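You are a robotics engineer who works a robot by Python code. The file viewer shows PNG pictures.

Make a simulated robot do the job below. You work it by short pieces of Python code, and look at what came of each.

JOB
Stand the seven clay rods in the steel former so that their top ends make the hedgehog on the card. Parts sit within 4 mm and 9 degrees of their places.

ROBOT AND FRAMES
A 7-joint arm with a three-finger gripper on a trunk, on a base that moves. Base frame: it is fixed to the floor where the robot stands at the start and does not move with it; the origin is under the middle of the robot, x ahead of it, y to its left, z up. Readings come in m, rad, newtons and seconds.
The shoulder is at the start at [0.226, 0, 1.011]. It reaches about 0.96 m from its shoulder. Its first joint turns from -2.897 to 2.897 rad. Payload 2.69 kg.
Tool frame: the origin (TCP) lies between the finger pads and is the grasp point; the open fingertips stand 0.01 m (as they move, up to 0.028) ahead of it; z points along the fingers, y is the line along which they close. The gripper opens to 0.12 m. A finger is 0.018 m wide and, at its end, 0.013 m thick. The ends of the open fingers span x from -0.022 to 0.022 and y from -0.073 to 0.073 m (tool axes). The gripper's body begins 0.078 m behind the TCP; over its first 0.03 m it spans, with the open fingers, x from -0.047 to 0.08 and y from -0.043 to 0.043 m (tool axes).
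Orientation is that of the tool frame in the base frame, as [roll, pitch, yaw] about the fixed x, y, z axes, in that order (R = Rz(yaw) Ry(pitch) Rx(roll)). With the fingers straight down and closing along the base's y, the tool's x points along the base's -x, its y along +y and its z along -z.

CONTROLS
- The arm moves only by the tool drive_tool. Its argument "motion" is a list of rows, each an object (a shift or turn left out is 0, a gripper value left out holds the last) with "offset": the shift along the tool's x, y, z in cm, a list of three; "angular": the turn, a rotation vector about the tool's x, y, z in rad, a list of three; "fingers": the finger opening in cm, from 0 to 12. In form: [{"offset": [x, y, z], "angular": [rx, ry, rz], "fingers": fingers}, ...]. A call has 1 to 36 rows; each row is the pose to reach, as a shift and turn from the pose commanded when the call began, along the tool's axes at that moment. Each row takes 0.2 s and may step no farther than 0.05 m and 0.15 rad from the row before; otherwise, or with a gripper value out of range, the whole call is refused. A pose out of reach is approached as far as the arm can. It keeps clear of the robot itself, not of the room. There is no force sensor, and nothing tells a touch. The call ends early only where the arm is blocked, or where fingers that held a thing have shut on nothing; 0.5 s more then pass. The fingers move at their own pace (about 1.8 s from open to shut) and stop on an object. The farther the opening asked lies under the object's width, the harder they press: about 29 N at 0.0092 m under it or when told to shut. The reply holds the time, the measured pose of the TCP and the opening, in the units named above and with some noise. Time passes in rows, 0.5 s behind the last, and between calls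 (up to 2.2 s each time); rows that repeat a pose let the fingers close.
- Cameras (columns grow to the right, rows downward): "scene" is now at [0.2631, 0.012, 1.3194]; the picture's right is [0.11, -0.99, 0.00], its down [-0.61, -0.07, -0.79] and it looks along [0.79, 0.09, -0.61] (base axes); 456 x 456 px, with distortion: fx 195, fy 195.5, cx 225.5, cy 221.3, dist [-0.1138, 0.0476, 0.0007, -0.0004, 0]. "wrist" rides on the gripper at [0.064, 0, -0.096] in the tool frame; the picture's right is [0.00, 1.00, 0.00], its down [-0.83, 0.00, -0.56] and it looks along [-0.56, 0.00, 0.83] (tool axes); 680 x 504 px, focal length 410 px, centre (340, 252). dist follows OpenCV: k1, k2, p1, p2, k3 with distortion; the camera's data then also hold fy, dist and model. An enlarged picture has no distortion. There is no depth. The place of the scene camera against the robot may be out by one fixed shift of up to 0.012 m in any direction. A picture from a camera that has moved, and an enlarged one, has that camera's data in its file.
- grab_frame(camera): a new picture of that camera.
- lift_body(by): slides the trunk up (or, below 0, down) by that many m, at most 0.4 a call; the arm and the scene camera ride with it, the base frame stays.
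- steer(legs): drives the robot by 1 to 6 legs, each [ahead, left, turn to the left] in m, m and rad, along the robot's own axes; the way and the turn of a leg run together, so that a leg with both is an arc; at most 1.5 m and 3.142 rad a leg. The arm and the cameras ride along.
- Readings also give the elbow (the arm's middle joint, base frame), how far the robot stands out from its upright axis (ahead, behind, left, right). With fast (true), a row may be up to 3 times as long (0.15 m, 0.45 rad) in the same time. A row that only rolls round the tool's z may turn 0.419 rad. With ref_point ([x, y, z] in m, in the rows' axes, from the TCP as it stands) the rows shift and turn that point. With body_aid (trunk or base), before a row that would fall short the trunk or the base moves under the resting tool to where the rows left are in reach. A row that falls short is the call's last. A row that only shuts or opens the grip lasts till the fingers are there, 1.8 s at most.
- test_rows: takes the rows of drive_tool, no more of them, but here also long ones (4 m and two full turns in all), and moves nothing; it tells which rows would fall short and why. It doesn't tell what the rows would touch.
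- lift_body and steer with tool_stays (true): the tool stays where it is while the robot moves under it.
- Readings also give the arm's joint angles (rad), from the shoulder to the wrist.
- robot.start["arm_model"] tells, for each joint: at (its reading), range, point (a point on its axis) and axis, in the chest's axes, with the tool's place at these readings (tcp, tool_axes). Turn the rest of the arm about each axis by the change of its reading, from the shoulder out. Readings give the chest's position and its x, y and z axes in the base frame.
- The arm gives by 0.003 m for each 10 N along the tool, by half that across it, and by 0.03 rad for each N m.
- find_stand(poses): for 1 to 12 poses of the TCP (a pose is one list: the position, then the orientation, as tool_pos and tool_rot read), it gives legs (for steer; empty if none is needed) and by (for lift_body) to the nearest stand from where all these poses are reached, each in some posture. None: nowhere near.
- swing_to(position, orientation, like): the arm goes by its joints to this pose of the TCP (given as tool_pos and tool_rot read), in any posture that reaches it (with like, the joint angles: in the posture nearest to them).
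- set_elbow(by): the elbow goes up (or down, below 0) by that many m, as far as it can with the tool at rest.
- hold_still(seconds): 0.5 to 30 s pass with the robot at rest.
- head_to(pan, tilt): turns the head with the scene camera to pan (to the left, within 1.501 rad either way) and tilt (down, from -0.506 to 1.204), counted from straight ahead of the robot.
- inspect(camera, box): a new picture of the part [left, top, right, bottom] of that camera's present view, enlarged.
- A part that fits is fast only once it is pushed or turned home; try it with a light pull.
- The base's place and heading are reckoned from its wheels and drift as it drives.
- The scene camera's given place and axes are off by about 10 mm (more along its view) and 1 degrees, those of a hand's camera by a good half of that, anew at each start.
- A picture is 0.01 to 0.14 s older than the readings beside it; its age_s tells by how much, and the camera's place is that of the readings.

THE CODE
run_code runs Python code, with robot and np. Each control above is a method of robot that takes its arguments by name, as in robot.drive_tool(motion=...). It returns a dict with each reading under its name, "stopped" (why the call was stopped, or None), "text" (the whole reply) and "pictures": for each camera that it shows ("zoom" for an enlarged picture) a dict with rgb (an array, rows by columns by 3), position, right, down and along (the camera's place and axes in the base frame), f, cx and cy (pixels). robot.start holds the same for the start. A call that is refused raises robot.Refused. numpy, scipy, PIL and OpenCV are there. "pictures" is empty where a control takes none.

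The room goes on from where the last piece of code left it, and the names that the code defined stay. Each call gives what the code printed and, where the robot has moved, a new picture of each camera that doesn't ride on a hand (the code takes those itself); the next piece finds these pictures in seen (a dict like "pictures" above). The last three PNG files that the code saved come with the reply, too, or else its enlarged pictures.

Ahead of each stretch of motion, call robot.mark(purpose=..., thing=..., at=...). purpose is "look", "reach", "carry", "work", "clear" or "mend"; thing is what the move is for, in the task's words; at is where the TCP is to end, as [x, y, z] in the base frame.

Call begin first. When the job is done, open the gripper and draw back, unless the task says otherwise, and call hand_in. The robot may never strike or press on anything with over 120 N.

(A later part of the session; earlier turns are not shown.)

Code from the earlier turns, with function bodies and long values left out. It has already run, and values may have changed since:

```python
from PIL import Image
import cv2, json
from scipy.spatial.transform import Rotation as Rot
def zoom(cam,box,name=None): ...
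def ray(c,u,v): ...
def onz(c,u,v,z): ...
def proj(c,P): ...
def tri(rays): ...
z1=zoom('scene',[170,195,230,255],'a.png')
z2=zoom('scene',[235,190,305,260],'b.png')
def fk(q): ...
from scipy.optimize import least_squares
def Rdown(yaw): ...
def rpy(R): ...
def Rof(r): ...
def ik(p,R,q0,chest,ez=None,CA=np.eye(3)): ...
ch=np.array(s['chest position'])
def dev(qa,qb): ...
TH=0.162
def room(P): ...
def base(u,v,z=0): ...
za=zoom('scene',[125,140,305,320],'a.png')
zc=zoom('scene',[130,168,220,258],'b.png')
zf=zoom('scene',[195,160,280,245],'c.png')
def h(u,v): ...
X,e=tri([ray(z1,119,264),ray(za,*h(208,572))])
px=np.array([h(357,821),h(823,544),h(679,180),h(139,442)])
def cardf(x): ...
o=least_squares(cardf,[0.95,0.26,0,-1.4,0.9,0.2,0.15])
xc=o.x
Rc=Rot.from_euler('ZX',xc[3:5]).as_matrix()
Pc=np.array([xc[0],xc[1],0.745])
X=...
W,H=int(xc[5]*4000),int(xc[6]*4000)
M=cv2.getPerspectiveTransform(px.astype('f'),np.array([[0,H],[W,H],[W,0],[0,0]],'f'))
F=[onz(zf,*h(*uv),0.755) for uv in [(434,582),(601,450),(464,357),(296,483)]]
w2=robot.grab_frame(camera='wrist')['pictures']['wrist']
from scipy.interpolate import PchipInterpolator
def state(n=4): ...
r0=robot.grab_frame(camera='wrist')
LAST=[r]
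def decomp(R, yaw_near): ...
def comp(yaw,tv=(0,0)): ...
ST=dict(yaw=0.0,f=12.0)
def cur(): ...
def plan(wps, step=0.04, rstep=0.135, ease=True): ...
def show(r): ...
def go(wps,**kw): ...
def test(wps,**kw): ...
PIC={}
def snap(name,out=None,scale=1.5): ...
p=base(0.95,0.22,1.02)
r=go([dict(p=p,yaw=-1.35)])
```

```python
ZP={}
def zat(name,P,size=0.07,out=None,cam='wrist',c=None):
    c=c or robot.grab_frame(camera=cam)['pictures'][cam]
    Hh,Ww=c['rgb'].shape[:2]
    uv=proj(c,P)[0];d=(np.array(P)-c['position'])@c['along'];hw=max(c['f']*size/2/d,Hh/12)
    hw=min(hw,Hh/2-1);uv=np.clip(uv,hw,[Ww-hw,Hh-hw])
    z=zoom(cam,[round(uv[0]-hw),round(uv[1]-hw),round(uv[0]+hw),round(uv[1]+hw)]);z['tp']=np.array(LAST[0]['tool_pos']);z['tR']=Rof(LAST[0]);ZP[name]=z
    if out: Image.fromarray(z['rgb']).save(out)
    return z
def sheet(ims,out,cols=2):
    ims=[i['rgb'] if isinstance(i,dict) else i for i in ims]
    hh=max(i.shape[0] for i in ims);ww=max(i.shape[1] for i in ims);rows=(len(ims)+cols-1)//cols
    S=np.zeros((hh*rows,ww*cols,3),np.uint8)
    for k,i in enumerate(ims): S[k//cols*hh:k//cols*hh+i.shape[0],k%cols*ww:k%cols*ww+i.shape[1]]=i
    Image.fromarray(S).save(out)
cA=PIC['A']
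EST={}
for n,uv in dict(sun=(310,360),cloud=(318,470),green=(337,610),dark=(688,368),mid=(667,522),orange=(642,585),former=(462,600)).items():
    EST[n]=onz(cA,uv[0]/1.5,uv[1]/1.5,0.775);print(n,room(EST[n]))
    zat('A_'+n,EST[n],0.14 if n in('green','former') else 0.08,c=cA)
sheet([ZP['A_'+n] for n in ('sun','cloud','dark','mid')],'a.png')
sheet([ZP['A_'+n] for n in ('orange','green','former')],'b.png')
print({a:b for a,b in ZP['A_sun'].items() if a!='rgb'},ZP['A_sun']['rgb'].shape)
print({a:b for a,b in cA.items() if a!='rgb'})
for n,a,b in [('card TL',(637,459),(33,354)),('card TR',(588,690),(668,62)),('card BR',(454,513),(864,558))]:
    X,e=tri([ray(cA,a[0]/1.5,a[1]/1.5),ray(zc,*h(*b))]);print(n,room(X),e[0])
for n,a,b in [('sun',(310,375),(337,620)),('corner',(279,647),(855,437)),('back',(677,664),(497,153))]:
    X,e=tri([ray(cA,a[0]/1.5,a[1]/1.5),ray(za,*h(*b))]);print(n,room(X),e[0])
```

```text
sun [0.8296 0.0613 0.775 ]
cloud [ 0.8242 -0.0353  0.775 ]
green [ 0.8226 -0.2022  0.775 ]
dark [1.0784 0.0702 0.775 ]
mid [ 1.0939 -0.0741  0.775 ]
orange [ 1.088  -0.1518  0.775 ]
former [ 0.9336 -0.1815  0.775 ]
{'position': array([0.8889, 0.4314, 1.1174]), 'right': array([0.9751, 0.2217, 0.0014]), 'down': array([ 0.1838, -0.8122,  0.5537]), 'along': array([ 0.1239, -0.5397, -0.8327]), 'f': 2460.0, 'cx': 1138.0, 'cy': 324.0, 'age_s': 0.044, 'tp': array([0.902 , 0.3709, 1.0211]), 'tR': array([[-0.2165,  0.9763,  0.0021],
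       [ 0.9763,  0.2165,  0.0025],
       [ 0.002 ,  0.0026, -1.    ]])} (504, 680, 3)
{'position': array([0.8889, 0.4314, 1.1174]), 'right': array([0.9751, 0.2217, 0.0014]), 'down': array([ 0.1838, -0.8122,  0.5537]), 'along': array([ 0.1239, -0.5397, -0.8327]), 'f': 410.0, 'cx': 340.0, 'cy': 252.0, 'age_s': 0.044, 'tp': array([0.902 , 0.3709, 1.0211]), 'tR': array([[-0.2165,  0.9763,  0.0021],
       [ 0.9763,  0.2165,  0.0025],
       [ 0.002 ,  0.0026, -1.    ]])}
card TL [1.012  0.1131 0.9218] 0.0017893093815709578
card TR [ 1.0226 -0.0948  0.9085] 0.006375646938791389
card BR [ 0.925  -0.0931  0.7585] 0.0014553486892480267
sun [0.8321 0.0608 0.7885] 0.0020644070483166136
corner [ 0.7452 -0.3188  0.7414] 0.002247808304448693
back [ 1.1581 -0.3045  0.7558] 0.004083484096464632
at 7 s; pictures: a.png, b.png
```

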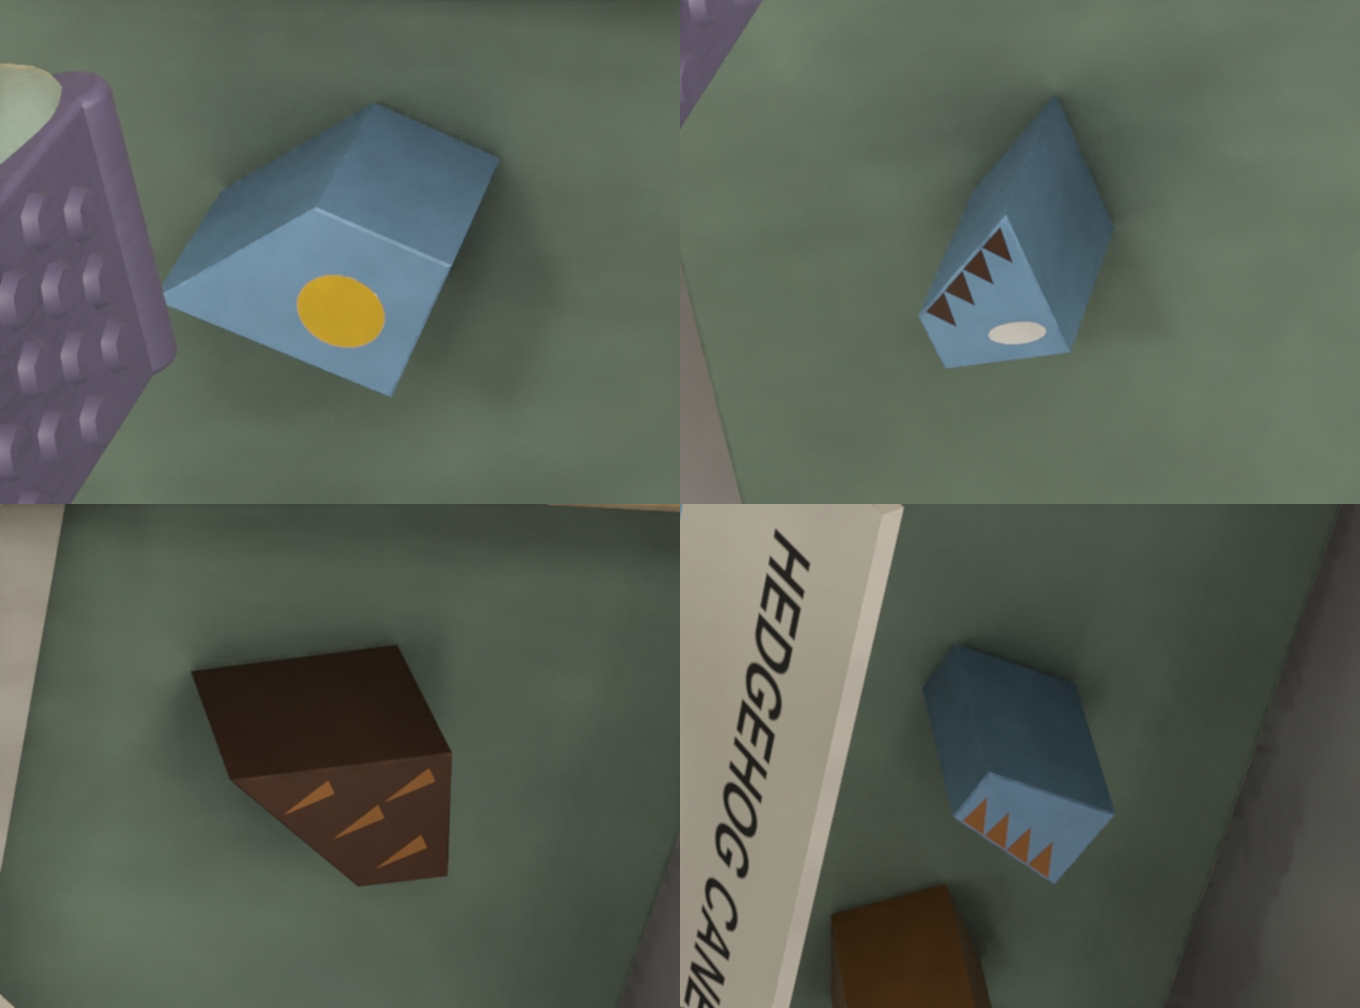

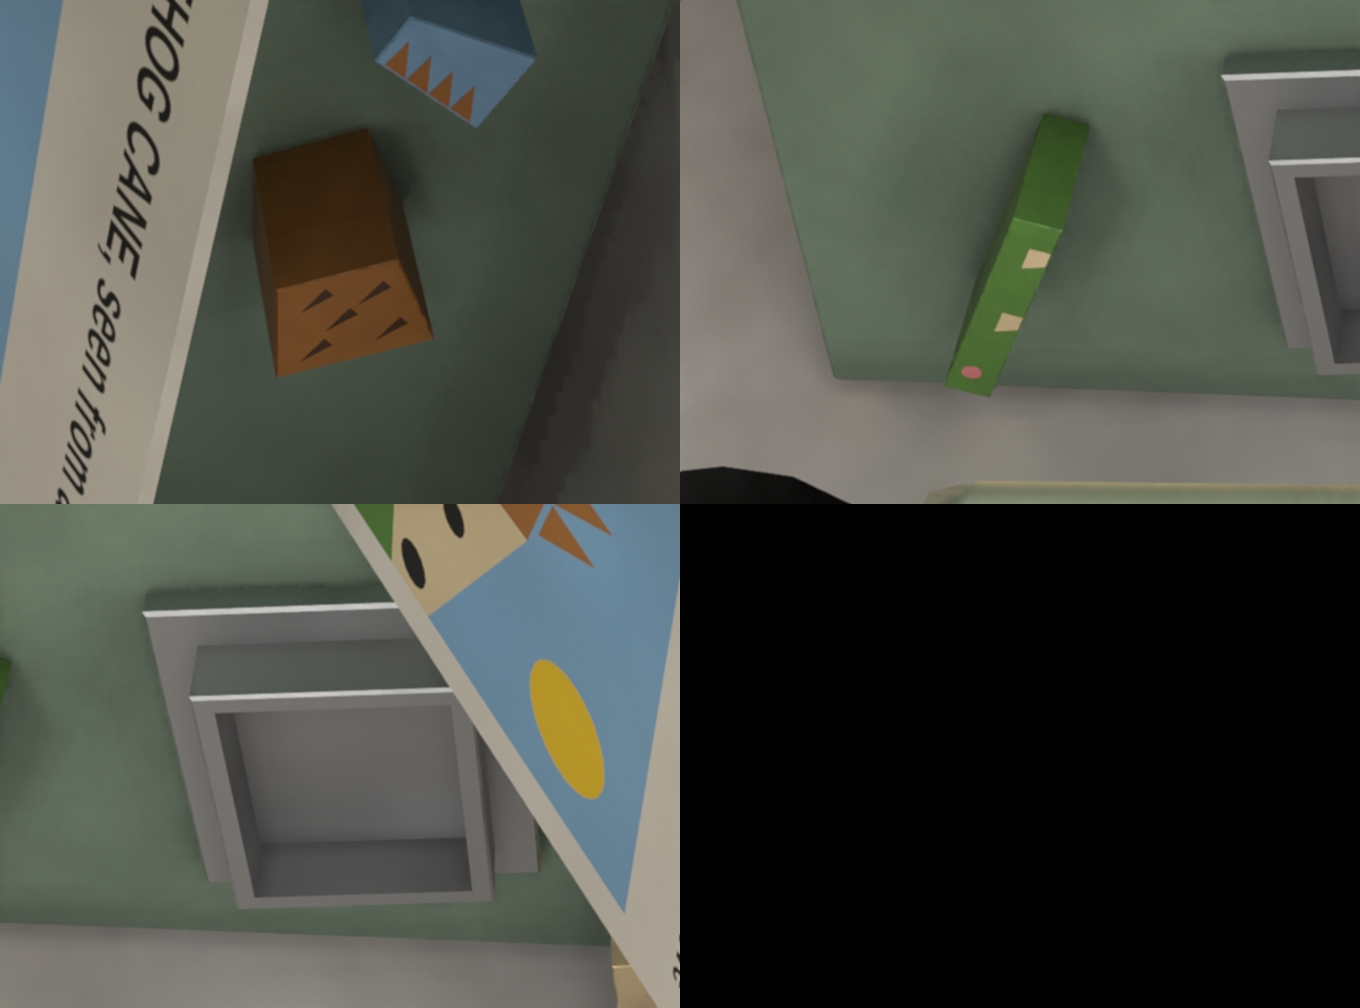

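```python
zh=zoom('scene',[0,105,140,245]);zh['tp']=np.array(LAST[0]['tool_pos']);zh['tR']=Rof(LAST[0]);ZP['A_hand']=zh
def draw(c,segs,out=None,sc_=2,col=(255,0,0)):
    im=cv2.resize(c['rgb'],None,fx=sc_,fy=sc_,interpolation=cv2.INTER_CUBIC)
    for sg in segs:
        uv=(proj(c,np.array(sg))+0.5)*sc_-0.5
        cv2.polylines(im,[np.round(uv*16).astype(np.int32)],False,col,1,cv2.LINE_AA,4)
    if out: Image.fromarray(im).save(out)
    return im
def box(x0,x1,y0,y1,z0,z1):
    q_=[(x0,y0),(x1,y0),(x1,y1),(x0,y1),(x0,y0)]
    return [np.array([(a,b,z) for a,b in q_]) for z in (z0,z1)]+[np.array([(a,b,z0),(a,b,z1)]) for a,b in q_[:4]]
segs=[g@zh['tR'].T+zh['tp'] for g in box(-0.047,0.08,-0.043,0.043,-0.108,-0.078)+[np.array([[0,0,0.01],[0,0,-0.235]])]]
draw(zh,segs,'a.png')
zw=zoom('wrist',[380,330,560,470],'b.png');ZP['A_corner']=zw
zw2=zoom('wrist',[290,170,560,370],'c.png');ZP['A_card']=zw2
```

```text
at 7 s; pictures: a.png, b.png, c.png
```

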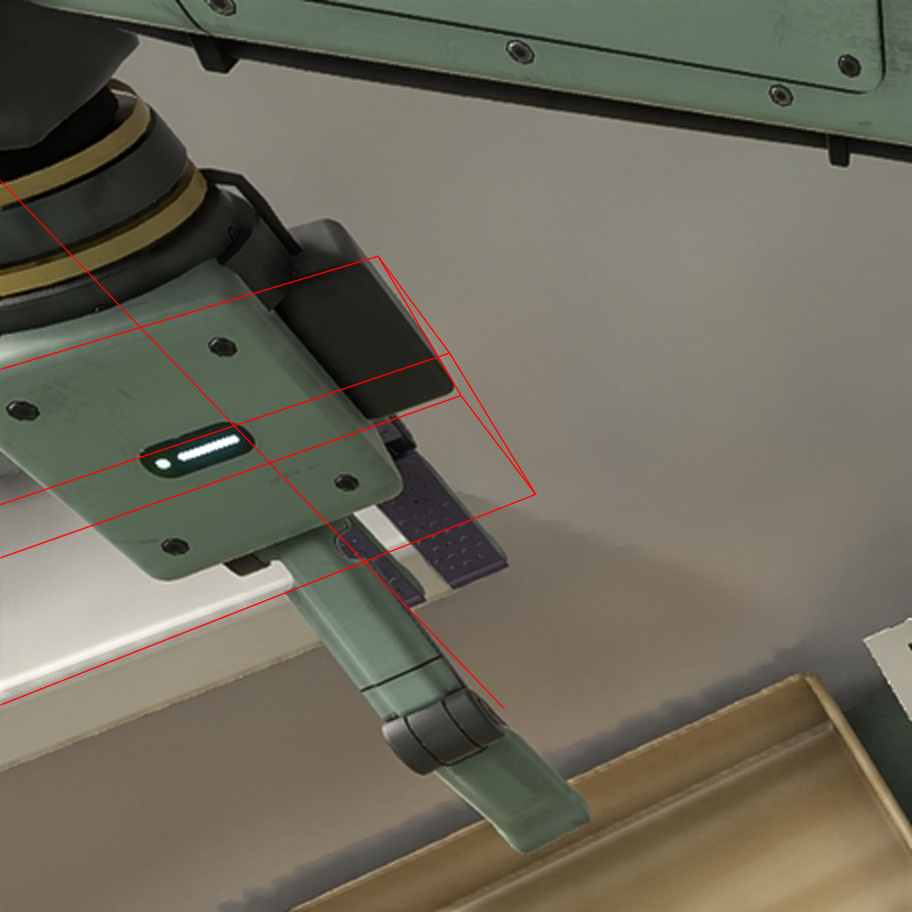

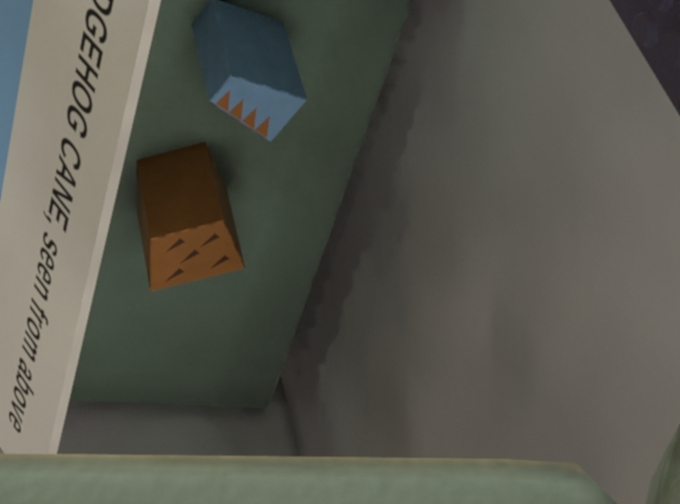

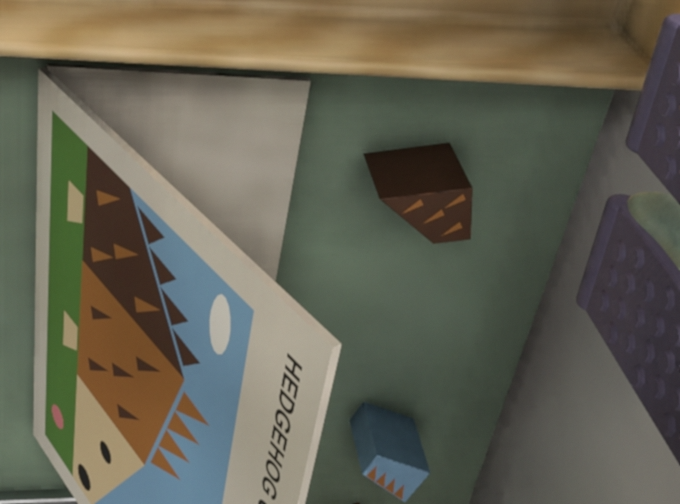

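```python
p=base(0.815,-0.045,0.93)
wp=[dict(p=base(0.86,0.08,0.99),yaw=-1.05),dict(p=p,yaw=-0.75)]
t=test(wp)
if 'every row' in t['text']:
    robot.mark(purpose='reach',thing='sky rod with the cloud',at=p.tolist())
    r=go(wp);c=snap('B','a.png')
```

```text
9 rows: every row is in reach
t 9.2 p [0.8133 0.0845 0.9313] room [ 0.8163 -0.0478  0.9313] yaw -0.7476 tv [0.0046 0.0012] w 0.1201 
  q [1.765, 1.794, -1.197, 2.264, -1.154, 1.703, -1.824] elbow [ 0.4791 -0.1591  1.1031] chest [0.433, 0.2693, 1.0117] stopped None
at 9 s; pictures: scene, a.png
```

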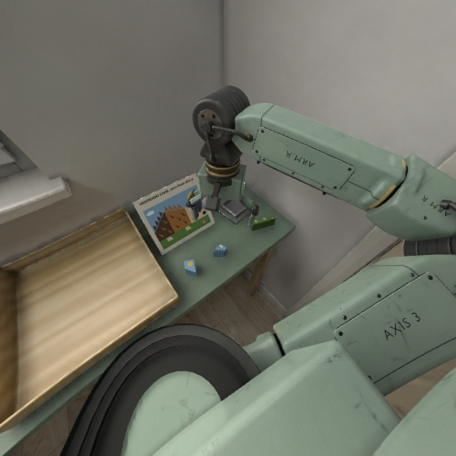

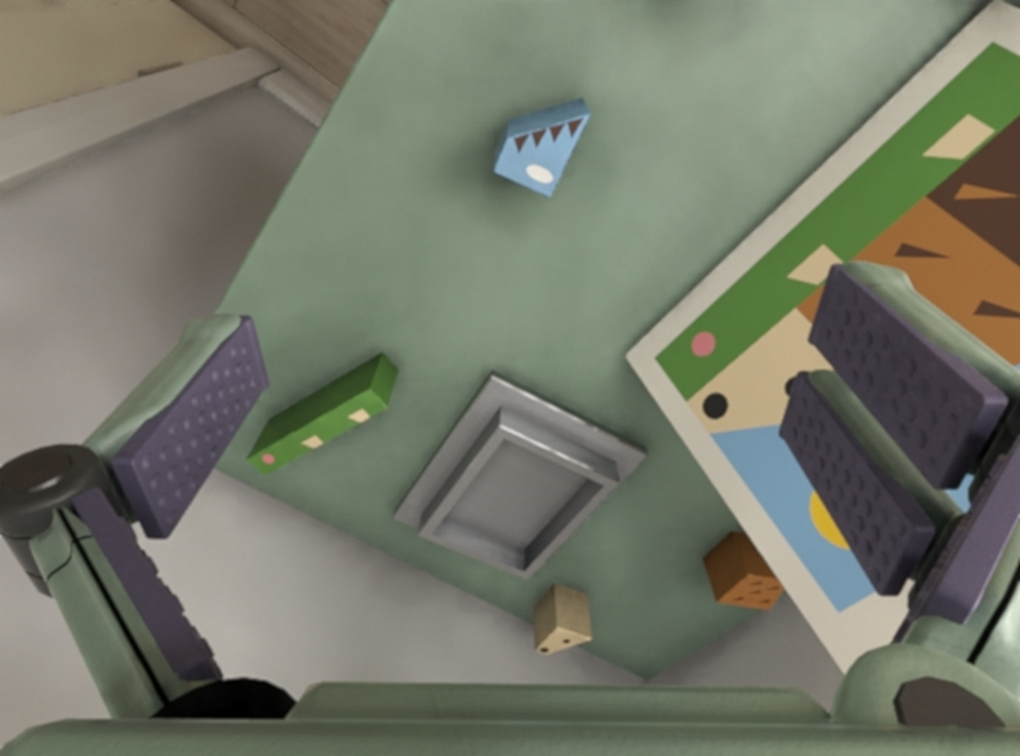

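```python
cB=PIC['B']
for n,uv,sz in [('cloud',(542,148),0.06),('green',(322,412),0.10),('former',(520,476),0.17),('tan',(562,620),0.08),('orange',(742,572),0.08)]:
    zat('B_'+n,onz(cB,uv[0]/1.5,uv[1]/1.5,0.775),sz,c=cB)
sheet([ZP['B_'+n] for n in ('cloud','green','tan','orange')],'a.png')
draw(ZP['B_former'],[],'b.png')
ZP['B_corner']=zoom('wrist',[370,390,490,480],'c.png')
```

```text
at 9 s; pictures: a.png, b.png, c.png
```

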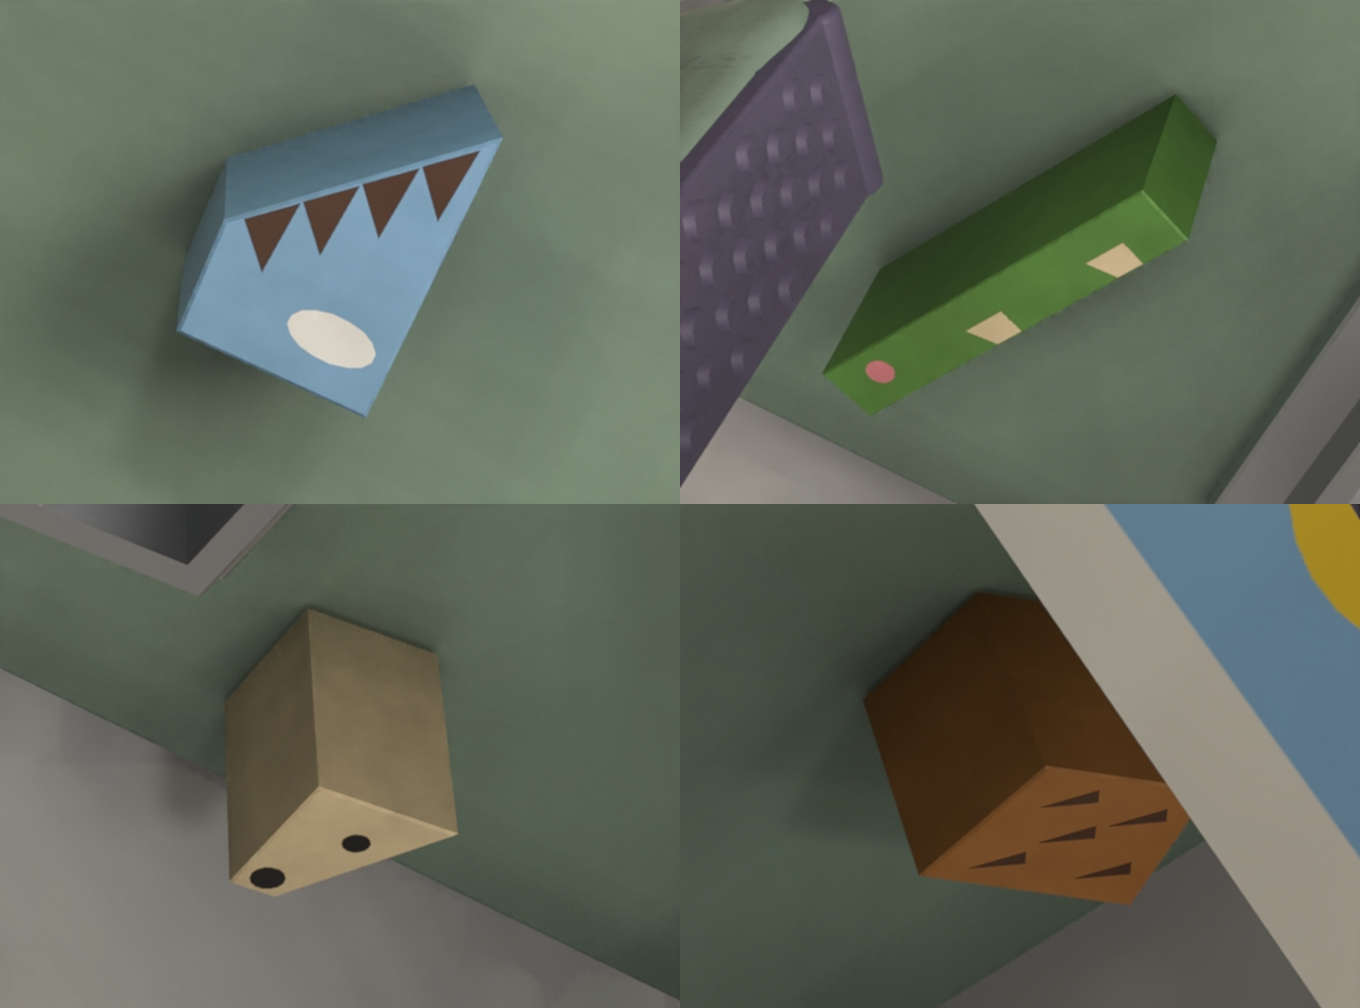

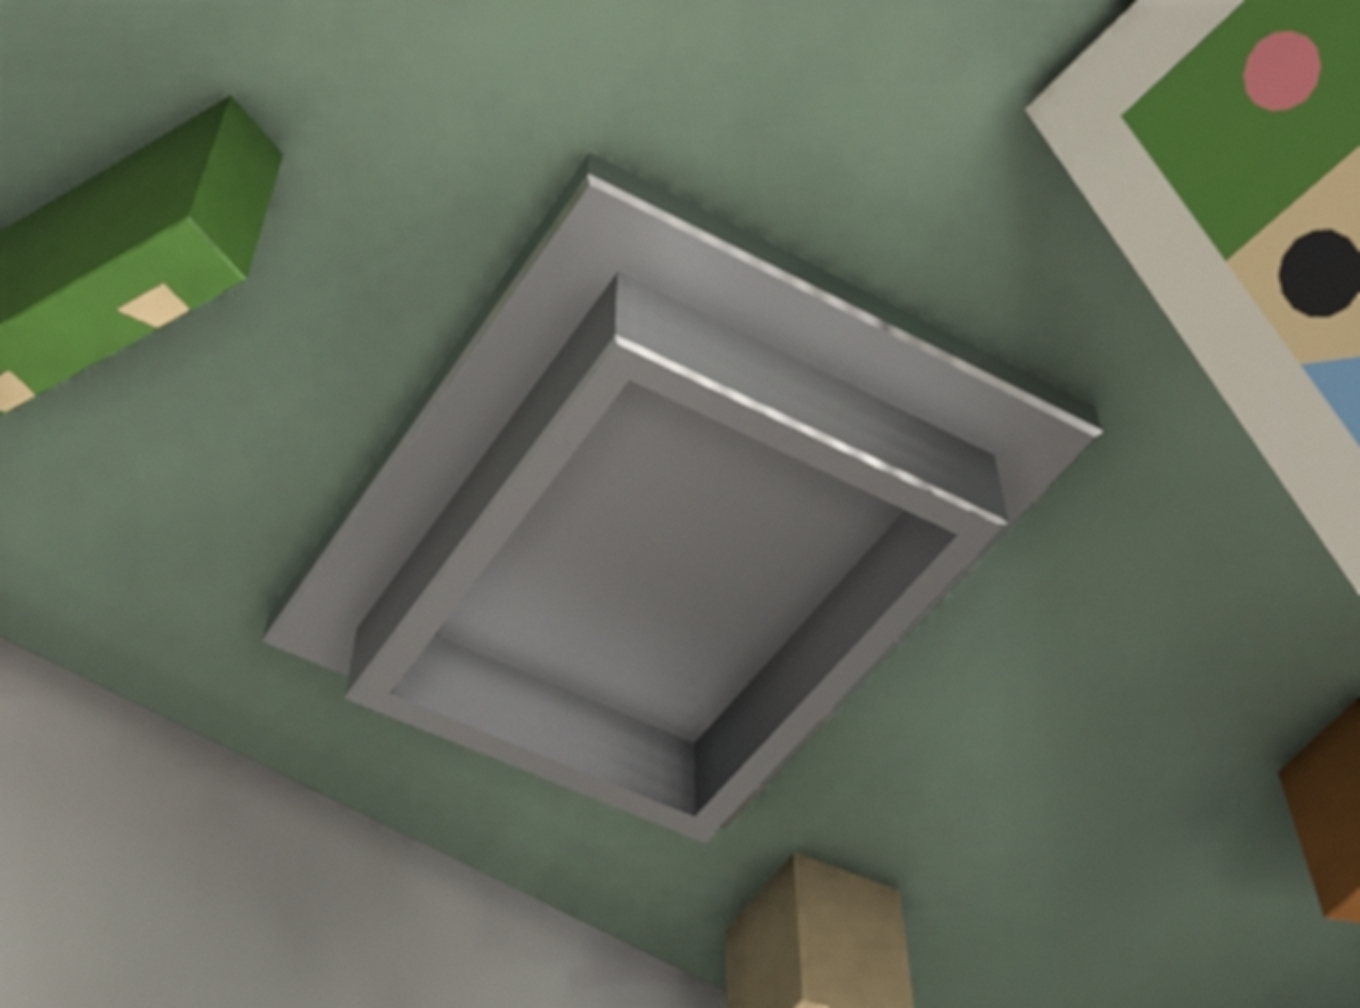

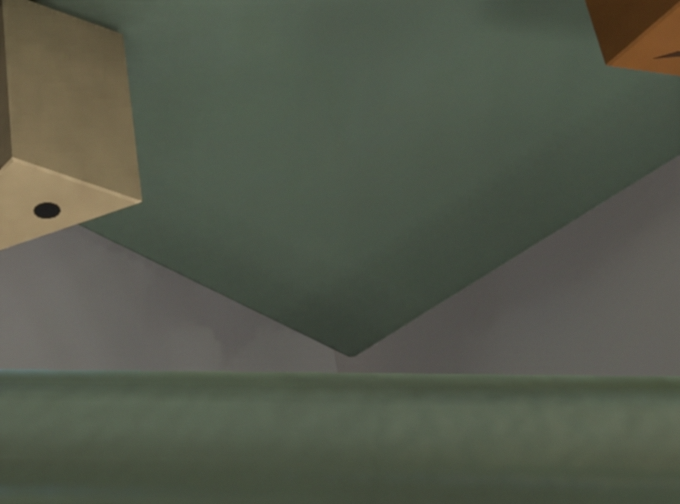

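```python
ZP['S_f']=zf;ZP['S_a']=za;ZP['S_c']=zc
PAR={};PRI={}
def addp(n,v,sig=None):
    PAR[n]=np.array(v,float)
    if sig is not None: PRI[n]=(np.array(v,float),np.array(sig,float))
addp('wc',np.zeros(6),[.005]*3+[.01]*3);addp('sc',np.zeros(6),[.012]*3+[.017]*3)
addp('z',[0.752,0.036])
UP=('cloud','mid','sun')
for n,v in dict(cloud=(25,35,14),mid=(29,14,23),sun=(30,23,41),dark=(25,15,36),orange=(29,36,27),tan=(30,27,9),green=(84,14,14)).items(): addp('sh_'+n,np.array(v)/1000,[.005]*3)
addp('fs',[0.087,0.066,0.006,0.012,0.006,0.016])
def poly(n,P=None):
    w_,hl,hr=(P or PAR)['sh_'+n]
    return np.array([(0,-hl),(w_,-hr),(w_,0),(0,0)]) if n in UP else np.array([(0,0),(w_,0),(w_,hr),(0,hl)])
def R2(a): return np.array([[np.cos(a),-np.sin(a)],[np.sin(a),np.cos(a)]])
def pt(obj,key,P=None):
    P=P or PAR
    if obj=='pt': return P['pt_'+key]
    zt,Hh=P['z'];x=P['po_'+obj];n=obj.split('#')[0]
    if n=='former':
        a,b,t,fl,pl,wh=P['fs'];e={'i':0,'o':t,'p':t+fl}[key[0]]
        z={'it':pl+wh,'ot':pl+wh,'ib':pl,'ob':pl,'pt':pl,'pb':0}[key[:2]]
        l=np.array([(a/2+e)*(1 if key[3]=='R' else -1),(b/2+e)*(1 if key[2]=='B' else -1)])
        return np.r_[x[:2]+R2(x[2])@l,zt+z]
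    l=poly(n,P)['ABCD'.index(key[1])]
    return np.r_[x[:2]+R2(x[2])@l,zt+(Hh if key[0]=='t' else 0)+(P['fs'][4] if '#f' in obj else 0)]
def ccam(c,view,P=None):
    P=P or PAR
    d=P['sc'] if view.startswith('S') else P['wc']
    d=d+P.get('v_'+view,0)
    M=np.stack([c['right'],c['down'],c['along']],1);M2=M@Rot.from_rotvec(d[3:]).as_matrix()
    o=dict(c);o.update(position=c['position']+M@d[:3],right=M2[:,0],down=M2[:,1],along=M2[:,2]);return o
def CC(name): return ccam(ZP[name] if name in ZP else PIC[name],name.split('_')[0])
OBS=[]
def ob(pic,obj,sc_=1,off=(0,0),sig=1.5,**k):
    view=pic.split('_')[0]
    if 'v_'+view not in PAR: addp('v_'+view,np.zeros(6),[.0004]*3+[.0012]*3)
    OBS[:]=[o for o in OBS if not(o[0]==pic and o[1]==obj and (obj!='pt' or o[2] in k))]
    for key,uv in k.items(): OBS.append((pic,obj,key,(np.array(uv)-off+0.5)/sc_-0.5,sig))
    if obj=='pt':
        for key,uv in k.items():
            if 'pt_'+key not in PAR: addp('pt_'+key,onz(CC(pic),*((np.array(uv)-off)/sc_),0.8),[1,1,1])
    elif 'po_'+obj not in PAR:
        addp('po_'+obj,[0,0,0]);L=np.array([pt(obj,key) for key in k]);Wd=np.array([onz(CC(pic),*((np.array(uv)-off)/sc_),l[2]) for uv,l in zip(k.values(),L)])
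        a=(L[:,0]+1j*L[:,1]);b=Wd[:,0]+1j*Wd[:,1];th=np.angle(np.sum((b-b.mean())*np.conj(a-a.mean())));t=b.mean()-a.mean()*np.exp(1j*th);addp('po_'+obj,[t.real,t.imag,th])
def resid(P,obs):
    cams={};out=[]
    for pic,obj,key,uv,sig in obs:
        if pic not in cams: cams[pic]=ccam(ZP[pic] if pic in ZP else PIC[pic],pic.split('_')[0],P)
        out.append((proj(cams[pic],pt(obj,key,P))[0]-uv)/sig)
    return np.array(out)
SD={}
def solve(names=None,verbose=True):
    names=names or list(PAR);ix=np.cumsum([0]+[len(PAR[n]) for n in names])
    def un(x): P=dict(PAR);P.update({n:x[ix[i]:ix[i+1]] for i,n in enumerate(names)});return P
    def f(x):
        P=un(x);return np.concatenate([resid(P,OBS).ravel()]+[(P[n]-PRI[n][0])/PRI[n][1] for n in names if n in PRI]+[g(P) for g in EXTRA])
    o=least_squares(f,np.concatenate([PAR[n] for n in names]),x_scale=0.01,loss='soft_l1',f_scale=2,max_nfev=25);PAR.update(un(o.x))
    sd=np.sqrt(np.diag(np.linalg.pinv(o.jac.T@o.jac)));SD.update({n:sd[ix[i]:ix[i+1]] for i,n in enumerate(names)})
    e=resid(PAR,OBS);print('rms',np.sqrt((e**2).mean()))
    for o_,ee in zip(OBS,e):
        if np.linalg.norm(ee)>2.5: print('  out',o_[:3],ee*o_[4])
EXTRA=[]
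ob('A_sun','sun',tA=(316,208),tB=(163,297),tC=(390,396),tD=(451,266),bA=(374,101),bD=(499,157),bB=(224,187))
ob('A_cloud','cloud',tA=(325,215),tB=(239,315),tC=(266,368),tD=(390,351),bA=(377,95),bD=(434,226),bB=(291,191))
ob('A_dark','dark',tA=(447,371),tB=(451,248),tC=(230,274),tD=(358,382),bB=(398,141),bC=(191,167))
ob('A_mid','mid',tA=(273,312),tB=(374,379),tC=(434,309),tD=(310,268),bA=(243,183),bD=(277,140),bC=(394,177))
ob('A_orange','orange',tA=(433,338),tB=(397,260),tC=(277,291),tD=(277,376),bB=(368,128),bC=(254,159))
ob('A_green','green',tA=(334,218),tB=(265,386),tC=(310,396),tD=(381,229),bA=(365,113),bD=(410,124))
ob('A_former','former',itFL=(216,209),itFR=(254,394),itBR=(472,386),itBL=(451,201),otFL=(191,193),otFR=(237,405),otBR=(493,397),ptFL=(144,108),ptFR=(208,378),ptBR=(538,367),ibFR=(261,340),obFL=(198,142),pbFL=(147,90))
ob('B_cloud','cloud',tA=(503,138),tB=(224,218),tC=(177,330),tD=(367,417),bA=(474,85),bB=(227,158))
ob('B_green','green',tA=(463,190),tB=(142,373),tC=(189,415),tD=(508,239),bA=(496,94),bB=(200,269),bD=(537,140))
ob('B_tan','tan',tA=(320,283),tB=(230,377),tC=(274,392),tD=(458,329),bA=(308,104),bB=(225,196),bD=(438,150))
ob('B_orange','orange',tC=(367,262),tD=(239,371),tA=(450,401),bD=(183,197),bC=(299,87))
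ob('B_former','former',2,itFL=(628,381),itFR=(391,693),itBR=(695,815),itBL=(956,535),otFL=(617,339),otFR=(346,697),otBR=(705,842),otBL=(1007,522),ptFL=(589,177),ptFR=(263,640),ptBL=(1103,432),ibBR=(694,741),obFL=(617,274),obFR=(357,630),obBL=(995,455),pbFL=(589,154))
ob('S_f','former',2,sig=1,itFL=(434,582),itFR=(601,450),itBR=(464,357),itBL=(296,483),otFL=(435,602),otFR=(629,451),otBR=(462,339),otBL=(268,480),ptFL=(435,686),ptFR=(678,488),ptBL=(213,517))
ob('S_f','green',2,sig=1,tA=(617,694),tB=(862,628),tC=(845,596),tD=(599,661),bA=(606,760),bB=(843,694),bD=(588,727))
ob('S_f','tan',2,sig=1,tA=(430,245),tB=(481,205),tD=(376,214),bA=(427,316))
ob('S_a','cloud',2,sig=1,tA=(450,556),tD=(485,519),tC=(518,540))
ob('S_f','pt',2,back=(303,95));ob('A_corner','pt',back=(268,409));ob('B_corner','pt',back=(352,357))
ob('S_a','pt',2,front=(855,437));ob('A_green','pt',front=(154,378))
ob('S_c','pt',2,cTL=(33,354),cBR=(864,558));ob('A_card','pt',cTL=(335,346),cBR=(34,433));ob('A_mid','pt',cTL=(200,10));ob('B_former','pt',2,cBR=(1025,108))
solve()
def rep():
    for n in PAR:
        if n.startswith('po_'): print(n,room(np.r_[PAR[n][:2],0])[:2],'th(room) %.4f'%(PAR[n][2]-TH),'sd',SD.get(n))
        elif n.startswith('pt_'): print(n,room(PAR[n]),SD.get(n))
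        else: print(n,PAR[n],SD.get(n))
rep()
```

```text
rms 7.764413707654213
  out ('A_sun', 'sun', 'tB') [-4.5112  0.3116]
  out ('A_corner', 'pt', 'back') [-32.4427  25.6417]
  out ('B_corner', 'pt', 'back') [ 0.6266 33.3258]
  out ('S_a', 'pt', 'front') [-10.054   -2.2137]
  out ('S_c', 'pt', 'cTL') [170.6977  22.2796]
  out ('A_card', 'pt', 'cTL') [11.3264 -9.3888]
  out ('A_card', 'pt', 'cBR') [-10.4758   6.7545]
  out ('A_mid', 'pt', 'cTL') [ 35.1297 -24.5078]
wc [ 0.0046  0.0003 -0.022   0.0011 -0.0091 -0.0009] [0.0041 0.0044 0.0079 0.0019 0.004  0.0058]
sc [-0.0079 -0.0015 -0.0012 -0.0013  0.0006  0.004 ] [0.0056 0.0054 0.0101 0.004  0.0058 0.0061]
z [0.7671 0.0352] [0.0073 0.0004]
sh_cloud [0.0248 0.0342 0.0136] [0.0003 0.0004 0.0002]
sh_mid [0.0283 0.0137 0.0226] [0.0004 0.0004 0.0006]
sh_sun [0.0291 0.0227 0.0398] [0.0004 0.0003 0.0006]
sh_dark [0.0247 0.0147 0.0355] [0.0004 0.0003 0.0005]
sh_orange [0.0287 0.0354 0.0265] [0.0004 0.0004 0.0004]
sh_tan [0.0297 0.0265 0.0087] [0.0004 0.0004 0.0004]
sh_green [0.0842 0.0134 0.0131] [0.0009 0.0003 0.0004]
fs [0.0851 0.0649 0.0061 0.0136 0.0069 0.0183] [0.001  0.0007 0.0002 0.0002 0.0003 0.0003]
v_A [ 0.0005 -0.0013 -0.0055  0.0022 -0.0004  0.0007] [0.0005 0.0011 0.0021 0.0016 0.0011 0.001 ]
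po_sun [0.8493 0.0807] th(room) -2.0161 sd [0.0044 0.004  0.0097]
po_cloud [ 0.8322 -0.0368] th(room) -2.9050 sd [0.0044 0.0036 0.0082]
po_dark [1.0994 0.0689] th(room) 1.7787 sd [0.0029 0.0034 0.0101]
po_mid [ 1.0857 -0.0548] th(room) -0.3471 sd [0.0029 0.0026 0.0133]
po_orange [ 1.1095 -0.1533] th(room) 2.0293 sd [0.0031 0.0023 0.0098]
po_green [ 0.8229 -0.1618] th(room) -1.9101 sd [0.0045 0.0035 0.0076]
po_former [ 0.9348 -0.191 ] th(room) -1.4520 sd [0.0037 0.003  0.0071]
v_B [-0.0004  0.0016  0.0006 -0.0016 -0.0004 -0.0005] [0.0005 0.0012 0.0006 0.0014 0.0011 0.001 ]
po_tan [ 1.0163 -0.2501] th(room) -1.4093 sd [0.0036 0.0028 0.0103]
v_S [-0.0001 -0.0001  0.0001 -0.0001  0.0002 -0.0001] [0.0004 0.0004 0.0004 0.0012 0.0012 0.0012]
pt_back [ 1.1336 -0.2815  0.7886] [0.0255 0.0139 0.0221]
pt_front [ 0.7501 -0.2765  0.7791] [0.0058 0.0162 0.0119]
pt_cTL [1.0547 0.0263 0.8151] [0.0787 0.1347 0.1731]
pt_cBR [ 0.9193 -0.0799  0.7787] [0.0046 0.0033 0.0086]
at 9 s; pictures: none, as the robot has not moved
```

```python
def solve(names=None,it=6):
    names=names or list(PAR);ix=np.cumsum([0]+[len(PAR[n]) for n in names])
    def un(x): P=dict(PAR);P.update({n:x[ix[i]:ix[i+1]].copy() for i,n in enumerate(names)});return P
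    def f(x):
        P=un(x);return np.concatenate([resid(P,OBS).ravel()]+[(P[n]-PRI[n][0])/PRI[n][1] for n in names if n in PRI]+[g(P) for g in EXTRA])
    x=np.concatenate([PAR[n] for n in names])
    for k in range(it):
        r_=f(x);J=np.stack([(f(x+1e-6*np.eye(len(x))[i])-r_)/1e-6 for i in range(len(x))],1)
        wt=np.ones(len(r_));m=2*len(OBS)
        if k>=2: wt[:m]=1/np.sqrt(np.maximum(1,abs(r_[:m])/2))
        dx=np.linalg.lstsq(J*wt[:,None],-r_*wt,rcond=None)[0];x=x+dx
        if k>=2 and abs(dx).max()<1e-4: break
    PAR.update(un(x));sd=np.sqrt(np.diag(np.linalg.pinv(J.T@J)));SD.update({n:sd[ix[i]:ix[i+1]] for i,n in enumerate(names)})
    e=resid(PAR,OBS);print('rms',np.sqrt((e**2).mean()),k)
    for o_,ee in zip(OBS,e):
        if np.linalg.norm(ee)>2.5: print('  out',o_[:3],ee*o_[4])
solve();rep()
ZP['B_thumb']=zoom('wrist',[50,200,210,365]);ZP['B_two']=zoom('wrist',[490,160,680,400])
segs=[]
for x0,x1,y in [(-.009,.009,-.06),(.004,.022,.06),(-.022,-.004,.06)]:
    segs.append(np.array([(x0,y,-.02),(x0,y,.01),(x1,y,.01),(x1,y,-.02)])@cB['tR'].T+cB['tp'])
ims=[]
for n in ('B_thumb','B_two'):
    c=CC(n);c['rgb']=draw(ZP[n],segs,sc_=1,col=(255,255,0));ims.append(draw(c,segs,sc_=1))
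sheet(ims,'a.png')
```

```text
rms 0.5801635172271594 5
  out ('A_sun', 'sun', 'tB') [-4.2901  0.0491]
wc [-0.0019 -0.0014 -0.0041  0.0008 -0.0068 -0.0069] [0.0034 0.0038 0.0042 0.0015 0.0034 0.005 ]
sc [-0.0043  0.001   0.0186 -0.0066  0.0039 -0.002 ] [0.0049 0.0044 0.0054 0.0031 0.005  0.0051]
z [0.7562 0.0344] [0.0051 0.0002]
sh_cloud [0.0244 0.0335 0.0134] [0.0002 0.0003 0.0002]
sh_mid [0.0277 0.0135 0.0221] [0.0003 0.0003 0.0005]
sh_sun [0.0286 0.0223 0.0388] [0.0003 0.0003 0.0003]
sh_dark [0.024  0.0144 0.0347] [0.0003 0.0003 0.0003]
sh_orange [0.0282 0.0348 0.0259] [0.0003 0.0003 0.0003]
sh_tan [0.0291 0.026  0.0084] [0.0003 0.0003 0.0003]
sh_green [0.0827 0.013  0.0131] [0.0006 0.0002 0.0003]
fs [0.0835 0.0636 0.006  0.0133 0.0069 0.0179] [0.0006 0.0005 0.0002 0.0002 0.0003 0.0002]
v_A [ 0.      0.     -0.      0.0002 -0.0001  0.0003] [0.0004 0.0004 0.0004 0.001  0.0011 0.0009]
po_sun [0.8464 0.0709] th(room) -2.0158 sd [0.0032 0.003  0.0086]
po_cloud [ 0.8304 -0.0444] th(room) -2.8970 sd [0.0031 0.003  0.0073]
po_dark [1.091  0.0614] th(room) 1.7846 sd [0.0021 0.0019 0.0091]
po_mid [ 1.0786 -0.06  ] th(room) -0.3386 sd [0.0018 0.0018 0.0118]
po_orange [ 1.1027 -0.1566] th(room) 2.0415 sd [0.0017 0.0018 0.0088]
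po_green [ 0.8221 -0.1671] th(room) -1.9060 sd [0.0031 0.0031 0.0067]
po_former [ 0.9319 -0.1949] th(room) -1.4456 sd [0.0025 0.0026 0.0061]
v_B [-0.     -0.      0.     -0.0002  0.     -0.0004] [0.0004 0.0004 0.0004 0.001  0.0011 0.0009]
po_tan [ 1.0119 -0.2523] th(room) -1.3945 sd [0.0022 0.0024 0.0094]
v_S [-0.  0.  0. -0.  0. -0.] [0.0004 0.0004 0.0004 0.0012 0.0012 0.0012]
pt_back [ 1.1488 -0.2985  0.7548] [0.0022 0.0023 0.0052]
pt_front [ 0.7446 -0.3     0.7555] [0.0038 0.0049 0.0055]
pt_cTL [1.0083 0.1096 0.915 ] [0.0026 0.0025 0.0049]
pt_cBR [ 0.9205 -0.0895  0.7596] [0.0026 0.0026 0.0052]
at 9 s; pictures: a.png
```

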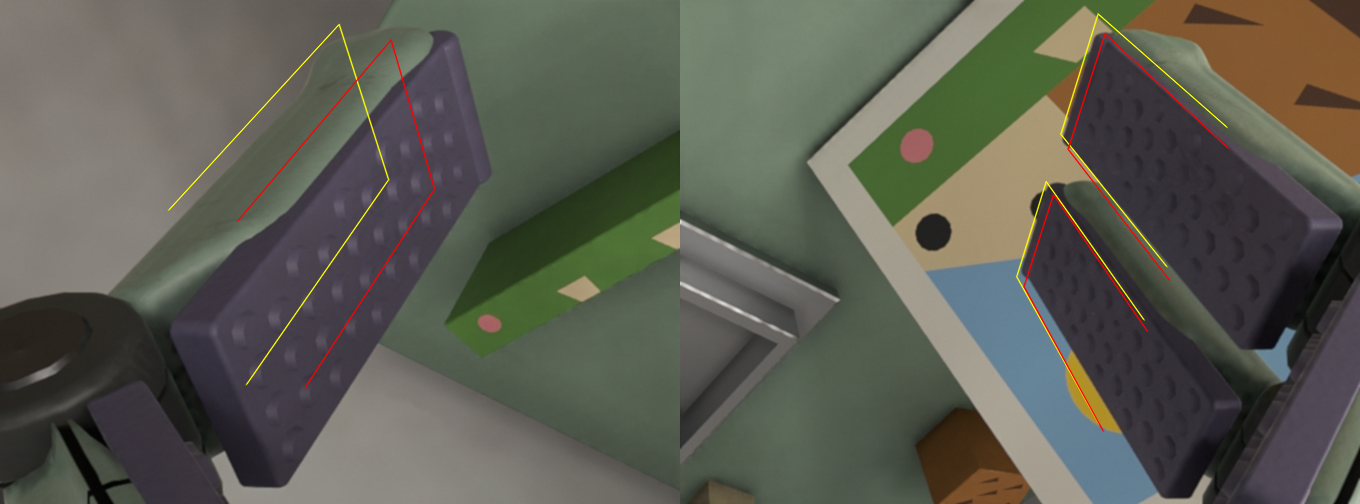

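```python
addp('tip',[0.06,0.01],[0.0005,0.001])
TIP=[('B_thumb',.009,-1,(456,31)),('B_thumb',-.009,-1,(493,178)),('B_two',.022,1,(418,30)),('B_two',.004,1,(380,140)),('B_two',-.004,1,(369,183)),('B_two',-.022,1,(339,273))]
def tipres(P):
    out=[];P2=dict(wc=P['wc'])
    for pic,x,sg,uv in TIP:
        c=ZP[pic];out.append((proj(ccam(c,'B',P2),c['tp']+c['tR']@np.array([x,sg*P['tip'][0],P['tip'][1]]))[0]-uv)/5)
    return np.concatenate(out)
EXTRA[:]=[tipres];OBS[:]=[o for o in OBS if o[:3]!=('A_sun','sun','tB')]
solve();rep();print(tipres(PAR))
ch=np.array(LAST[0]['chest position']);qn=np.array(LAST[0]['joint angles'])
def fpt(x,y,z=0):
    f=PAR['po_former'];return np.r_[f[:2]+R2(f[2])@np.array([x,y]),PAR['z'][0]+PAR['fs'][4]+z]
for nm,xy in dict(cloud=(-.03,.02),dark=(-.03,-.011),tan=(.027,-.012)).items():
    for ez in (0.95,1.03,1.1,1.15,1.2):
        q,e,el=ik(fpt(*xy,0.05),Rdown(-1.0),np.r_[1.3,1.6,-1.5,1.7,-1.5,1.6,-1.8],ch,ez);q7=q[6]-1.287
        print(nm,ez,q[:6],'q7 %.2f %.2f'%(q7,q7+2*np.pi),round(e,4),room(el))
```

```text
Traceback (most recent call last):
  File "code19", line 10, in <module>
    solve();rep();print(tipres(PAR))
    ~~~~~^^
  File "code18", line 9, in solve
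    r_=f(x);J=np.stack([(f(x+1e-6*np.eye(len(x))[i])-r_)/1e-6 for i in range(len(x))],1)
  File "code18", line 6, in f
    P=un(x);return np.concatenate([resid(P,OBS).ravel()]+[(P[n]-PRI[n][0])/PRI[n][1] for n in names if n in PRI]+[g(P) for g in EXTRA])
                                                                                                                  ~^^^
  File "code19", line 7, in tipres
    c=ZP[pic];out.append((proj(ccam(c,'B',P2),c['tp']+c['tR']@np.array([x,sg*P['tip'][0],P['tip'][1]]))[0]-uv)/5)
                                              ~^^^^^^
KeyError: 'tp'
at 9 s; pictures: none, as the robot has not moved
```

```python
for n in ('B_thumb','B_two'): ZP[n]['tp']=cB['tp'];ZP[n]['tR']=cB['tR']
solve();rep();print(tipres(PAR))
ch=np.array(LAST[0]['chest position']);qn=np.array(LAST[0]['joint angles'])
def fpt(x,y,z=0):
    f=PAR['po_former'];return np.r_[f[:2]+R2(f[2])@np.array([x,y]),PAR['z'][0]+PAR['fs'][4]+z]
for nm,xy in dict(cloud=(-.03,.02),dark=(-.03,-.011),tan=(.027,-.012)).items():
    for ez in (0.95,1.03,1.1,1.15,1.2):
        q,e,el=ik(fpt(*xy,0.05),Rdown(-1.0),np.r_[1.3,1.6,-1.5,1.7,-1.5,1.6,-1.8],ch,ez);q7=q[6]-1.287
        print(nm,ez,q[:6],'q7 %.2f %.2f'%(q7,q7+2*np.pi),round(e,4),room(el))
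```

```text
rms 0.5401216321567803 2
wc [-0.0049 -0.     -0.011   0.0007 -0.0068 -0.0074] [0.0004 0.0006 0.0014 0.0015 0.0017 0.0021]
sc [-0.0021 -0.      0.0093 -0.0066  0.004  -0.0027] [0.0025 0.002  0.0023 0.0031 0.004  0.0027]
z [0.7606 0.0346] [0.0015 0.0001]
sh_cloud [0.0245 0.0337 0.0135] [0.0001 0.0002 0.0002]
sh_mid [0.0278 0.0135 0.0223] [0.0003 0.0003 0.0005]
sh_sun [0.029  0.0224 0.0396] [0.0003 0.0002 0.0003]
sh_dark [0.0242 0.0145 0.0349] [0.0003 0.0003 0.0003]
sh_orange [0.0284 0.035  0.0261] [0.0003 0.0002 0.0002]
sh_tan [0.0293 0.0262 0.0085] [0.0003 0.0002 0.0003]
sh_green [0.0833 0.0131 0.0131] [0.0004 0.0002 0.0003]
fs [0.0841 0.064  0.0061 0.0134 0.0069 0.018 ] [0.0004 0.0003 0.0002 0.0002 0.0003 0.0002]
v_A [ 0.0001  0.0001 -0.0001 -0.0002 -0.0001  0.0002] [0.0004 0.0004 0.0004 0.001  0.0011 0.0009]
po_sun [0.8428 0.0718] th(room) -2.0126 sd [0.0006 0.0007 0.007 ]
po_cloud [ 0.8267 -0.0443] th(room) -2.8964 sd [0.0006 0.0007 0.0049]
po_dark [1.0888 0.0624] th(room) 1.7853 sd [0.0007 0.0007 0.0073]
po_mid [ 1.0765 -0.0598] th(room) -0.3380 sd [0.0007 0.0009 0.0105]
po_orange [ 1.1008 -0.1571] th(room) 2.0426 sd [0.0009 0.001  0.0068]
po_green [ 0.8184 -0.1679] th(room) -1.9054 sd [0.0008 0.0009 0.0038]
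po_former [ 0.9289 -0.1958] th(room) -1.4451 sd [0.0008 0.001  0.0028]
v_B [-0.     -0.0002  0.0001  0.0002  0.0001 -0.0005] [0.0004 0.0004 0.0004 0.001  0.0011 0.0009]
po_tan [ 1.0095 -0.2535] th(room) -1.3939 sd [0.001  0.0012 0.0076]
v_S [-0. -0.  0. -0.  0. -0.] [0.0004 0.0004 0.0004 0.0012 0.0012 0.0012]
pt_back [ 1.1473 -0.3     0.7592] [0.0016 0.0017 0.0017]
pt_front [ 0.7404 -0.3017  0.76  ] [0.0012 0.0033 0.0025]
pt_cTL [1.0057 0.1108 0.9203] [0.0007 0.001  0.0017]
pt_cBR [ 0.9174 -0.0896  0.7641] [0.0009 0.0009 0.0018]
tip [0.0597 0.0103] [0.0005 0.001 ]
[-0.2028  0.1345 -0.2692 -0.8712 -0.3092  0.4712  0.4231  0.2766 -0.1085
  0.3496  0.3474 -0.0474]
cloud 0.95 [ 1.4228  1.372  -1.2962  1.7703 -1.719   1.8753] q7 -3.13 3.15 0.0 [ 0.5984 -0.1755  0.95  ]
cloud 1.03 [ 1.4649  1.6148 -1.5024  1.7703 -1.514   1.6291] q7 -3.12 3.16 0.0 [ 0.5844 -0.1812  1.03  ]
cloud 1.1 [ 1.4605  1.829  -1.6792  1.7703 -1.3363  1.4171] q7 -3.15 3.13 0.0 [ 0.5864 -0.1706  1.1   ]
cloud 1.15 [ 1.4296  1.9892 -1.8231  1.7703 -1.1911  1.2619] q7 -3.20 3.08 0.0 [ 0.5967 -0.1534  1.15  ]
cloud 1.2 [ 1.3589  2.1619 -2.008   1.7703 -1.0061  1.0984] q7 -3.29 2.99 0.0 [ 0.6167 -0.1255  1.2   ]
dark 0.95 [ 1.5097  1.3731 -1.3087  1.8448 -1.6971  1.8732] q7 -3.14 3.14 0.0 [ 0.5676 -0.1766  0.95  ]
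dark 1.03 [ 1.5505  1.6144 -1.4984  1.8448 -1.5091  1.6287] q7 -3.13 3.15 0.0 [ 0.5535 -0.1811  1.03  ]
dark 1.1 [ 1.5486  1.8272 -1.6607  1.8448 -1.3456  1.418 ] q7 -3.16 3.12 0.0 [ 0.5556 -0.1707  1.1   ]
dark 1.15 [ 1.5222  1.9862 -1.7918  1.8448 -1.2125  1.2638] q7 -3.21 3.07 0.0 [ 0.566  -0.1545  1.15  ]
dark 1.2 [ 1.4611  2.1575 -1.9577  1.8448 -1.0446  1.1016] q7 -3.29 2.99 0.0 [ 0.586  -0.1286  1.2   ]
tan 0.95 [ 1.4827  1.37   -1.2756  1.6655 -1.7517  1.8785] q7 -3.30 2.98 0.0 [ 0.5769 -0.1766  0.95  ]
tan 1.03 [ 1.5272  1.6153 -1.5074  1.6655 -1.5204  1.6298] q7 -3.29 3.00 0.0 [ 0.5619 -0.1814  1.03  ]
tan 1.1 [ 1.5193  1.8316 -1.7066  1.6655 -1.3208  1.4157] q7 -3.32 2.96 0.0 [ 0.5657 -0.171   1.1   ]
tan 1.15 [ 1.4813  1.9936 -1.8707  1.6655 -1.1566  1.2588] q7 -3.38 2.91 0.0 [ 0.579  -0.1543  1.15  ]
tan 1.2 [ 1.3977  2.1642 -2.0809  1.6655 -0.9491  1.0975] q7 -3.47 2.81 0.0 [ 0.6036 -0.1279  1.1988]
at 9 s; pictures: none, as the robot has not moved
```

```python
ZP['S_0']=z2
zz=zoom('scene',[190,60,266,136]);
L=[]
for pic,uvs in [('S_f',[h(312,20),h(311,90)]),('A_corner',[(283,388),(299,450)]),('B_corner',[(335,355),(337,370)])]:
    for uv in uvs:
        p,d=ray(CC(pic),*uv);p=room(p);d=room(d);L.append((p,d));print(pic,[round(p[1]+d[1]*(u-p[0])/d[0],4) for u in (1.147,1.157,1.167,1.177)])
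for uv in [(228,5),(218,85),(205,68)]:
    p,d=ray(CC('S_0'),*uv);p=room(p);d=room(d);print('S0',uv,[round(p[1]+d[1]*(u-p[0])/d[0],4) for u in (1.147,1.157,1.167,1.177)])
for pic,uv in [('A_mid',(658,3)),('A_mid',(486,500)),('A_card',(613,95)),('A_dark',(622,500)),('B_tan',(0,164)),('B_tan',(678,495)),('B_green',(63,398))]:
    print('edge',room(onz(CC(pic),*uv,0.7603)))
for pic,uv in [('A_mid',(222,3)),('A_mid',(106,500)),('A_orange',(154,500)),('A_corner',(59,450))]:
    print('card top back',room(onz(CC(pic),*uv,0.918)))
print(room(onz(CC('S_c'),*h(668,62),0.9203)),room(onz(CC('A_card'),310,81,0.763)))
def enh(im,lo=20,hi=130): return np.clip((im.astype(float)-lo)*255/(hi-lo),0,255).astype(np.uint8)
sheet([enh(ZP[n]['rgb']) for n in ('A_corner','B_corner','S_f','S_0')],'a.png')
zh=zoom('scene',[160,80,310,230]);ZP['S_hand']=zh
segs=[g@cB['tR'].T+cB['tp'] for g in box(-0.047,0.047,-0.043,0.043,-0.15,-0.078)+box(0.047,0.08,-0.02,0.02,-0.13,-0.085)+[np.array([[0,0,0.01],[0,0,-0.235]])]]
draw(CC('S_hand'),segs,'b.png')
```

```text
S_f [np.float64(-0.3055), np.float64(-0.3132), np.float64(-0.3209), np.float64(-0.3286)]
S_f [np.float64(-0.305), np.float64(-0.3127), np.float64(-0.3204), np.float64(-0.3281)]
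A_corner [np.float64(-0.2749), np.float64(-0.3023), np.float64(-0.3298), np.float64(-0.3572)]
A_corner [np.float64(-0.2737), np.float64(-0.3011), np.float64(-0.3284), np.float64(-0.3558)]
B_corner [np.float64(-0.3041), np.float64(-0.3123), np.float64(-0.3205), np.float64(-0.3287)]
B_corner [np.float64(-0.3043), np.float64(-0.3125), np.float64(-0.3207), np.float64(-0.3289)]
S0 (228, 5) [np.float64(-0.3113), np.float64(-0.3146), np.float64(-0.3178), np.float64(-0.321)]
S0 (218, 85) [np.float64(-0.3143), np.float64(-0.3176), np.float64(-0.3208), np.float64(-0.3241)]
S0 (205, 68) [np.float64(-0.3007), np.float64(-0.3038), np.float64(-0.3069), np.float64(-0.31)]
edge [ 1.1437 -0.0186  0.7603]
edge [ 1.1459 -0.1687  0.7603]
edge [1.1431 0.1114 0.7603]
edge [1.1445 0.0116 0.7603]
edge [ 0.9779 -0.3003  0.7603]
edge [ 1.1447 -0.2988  0.7603]
edge [ 0.7829 -0.3015  0.7603]
card top back [1.0085 0.11   0.918 ]
card top back [1.0087 0.0242 0.918 ]
card top back [ 1.0094 -0.0316  0.918 ]
card top back [ 1.01   -0.0681  0.918 ]
[ 1.0077 -0.0885  0.9203] [1.022  0.1107 0.763 ]
at 9 s; pictures: a.png, b.png
```

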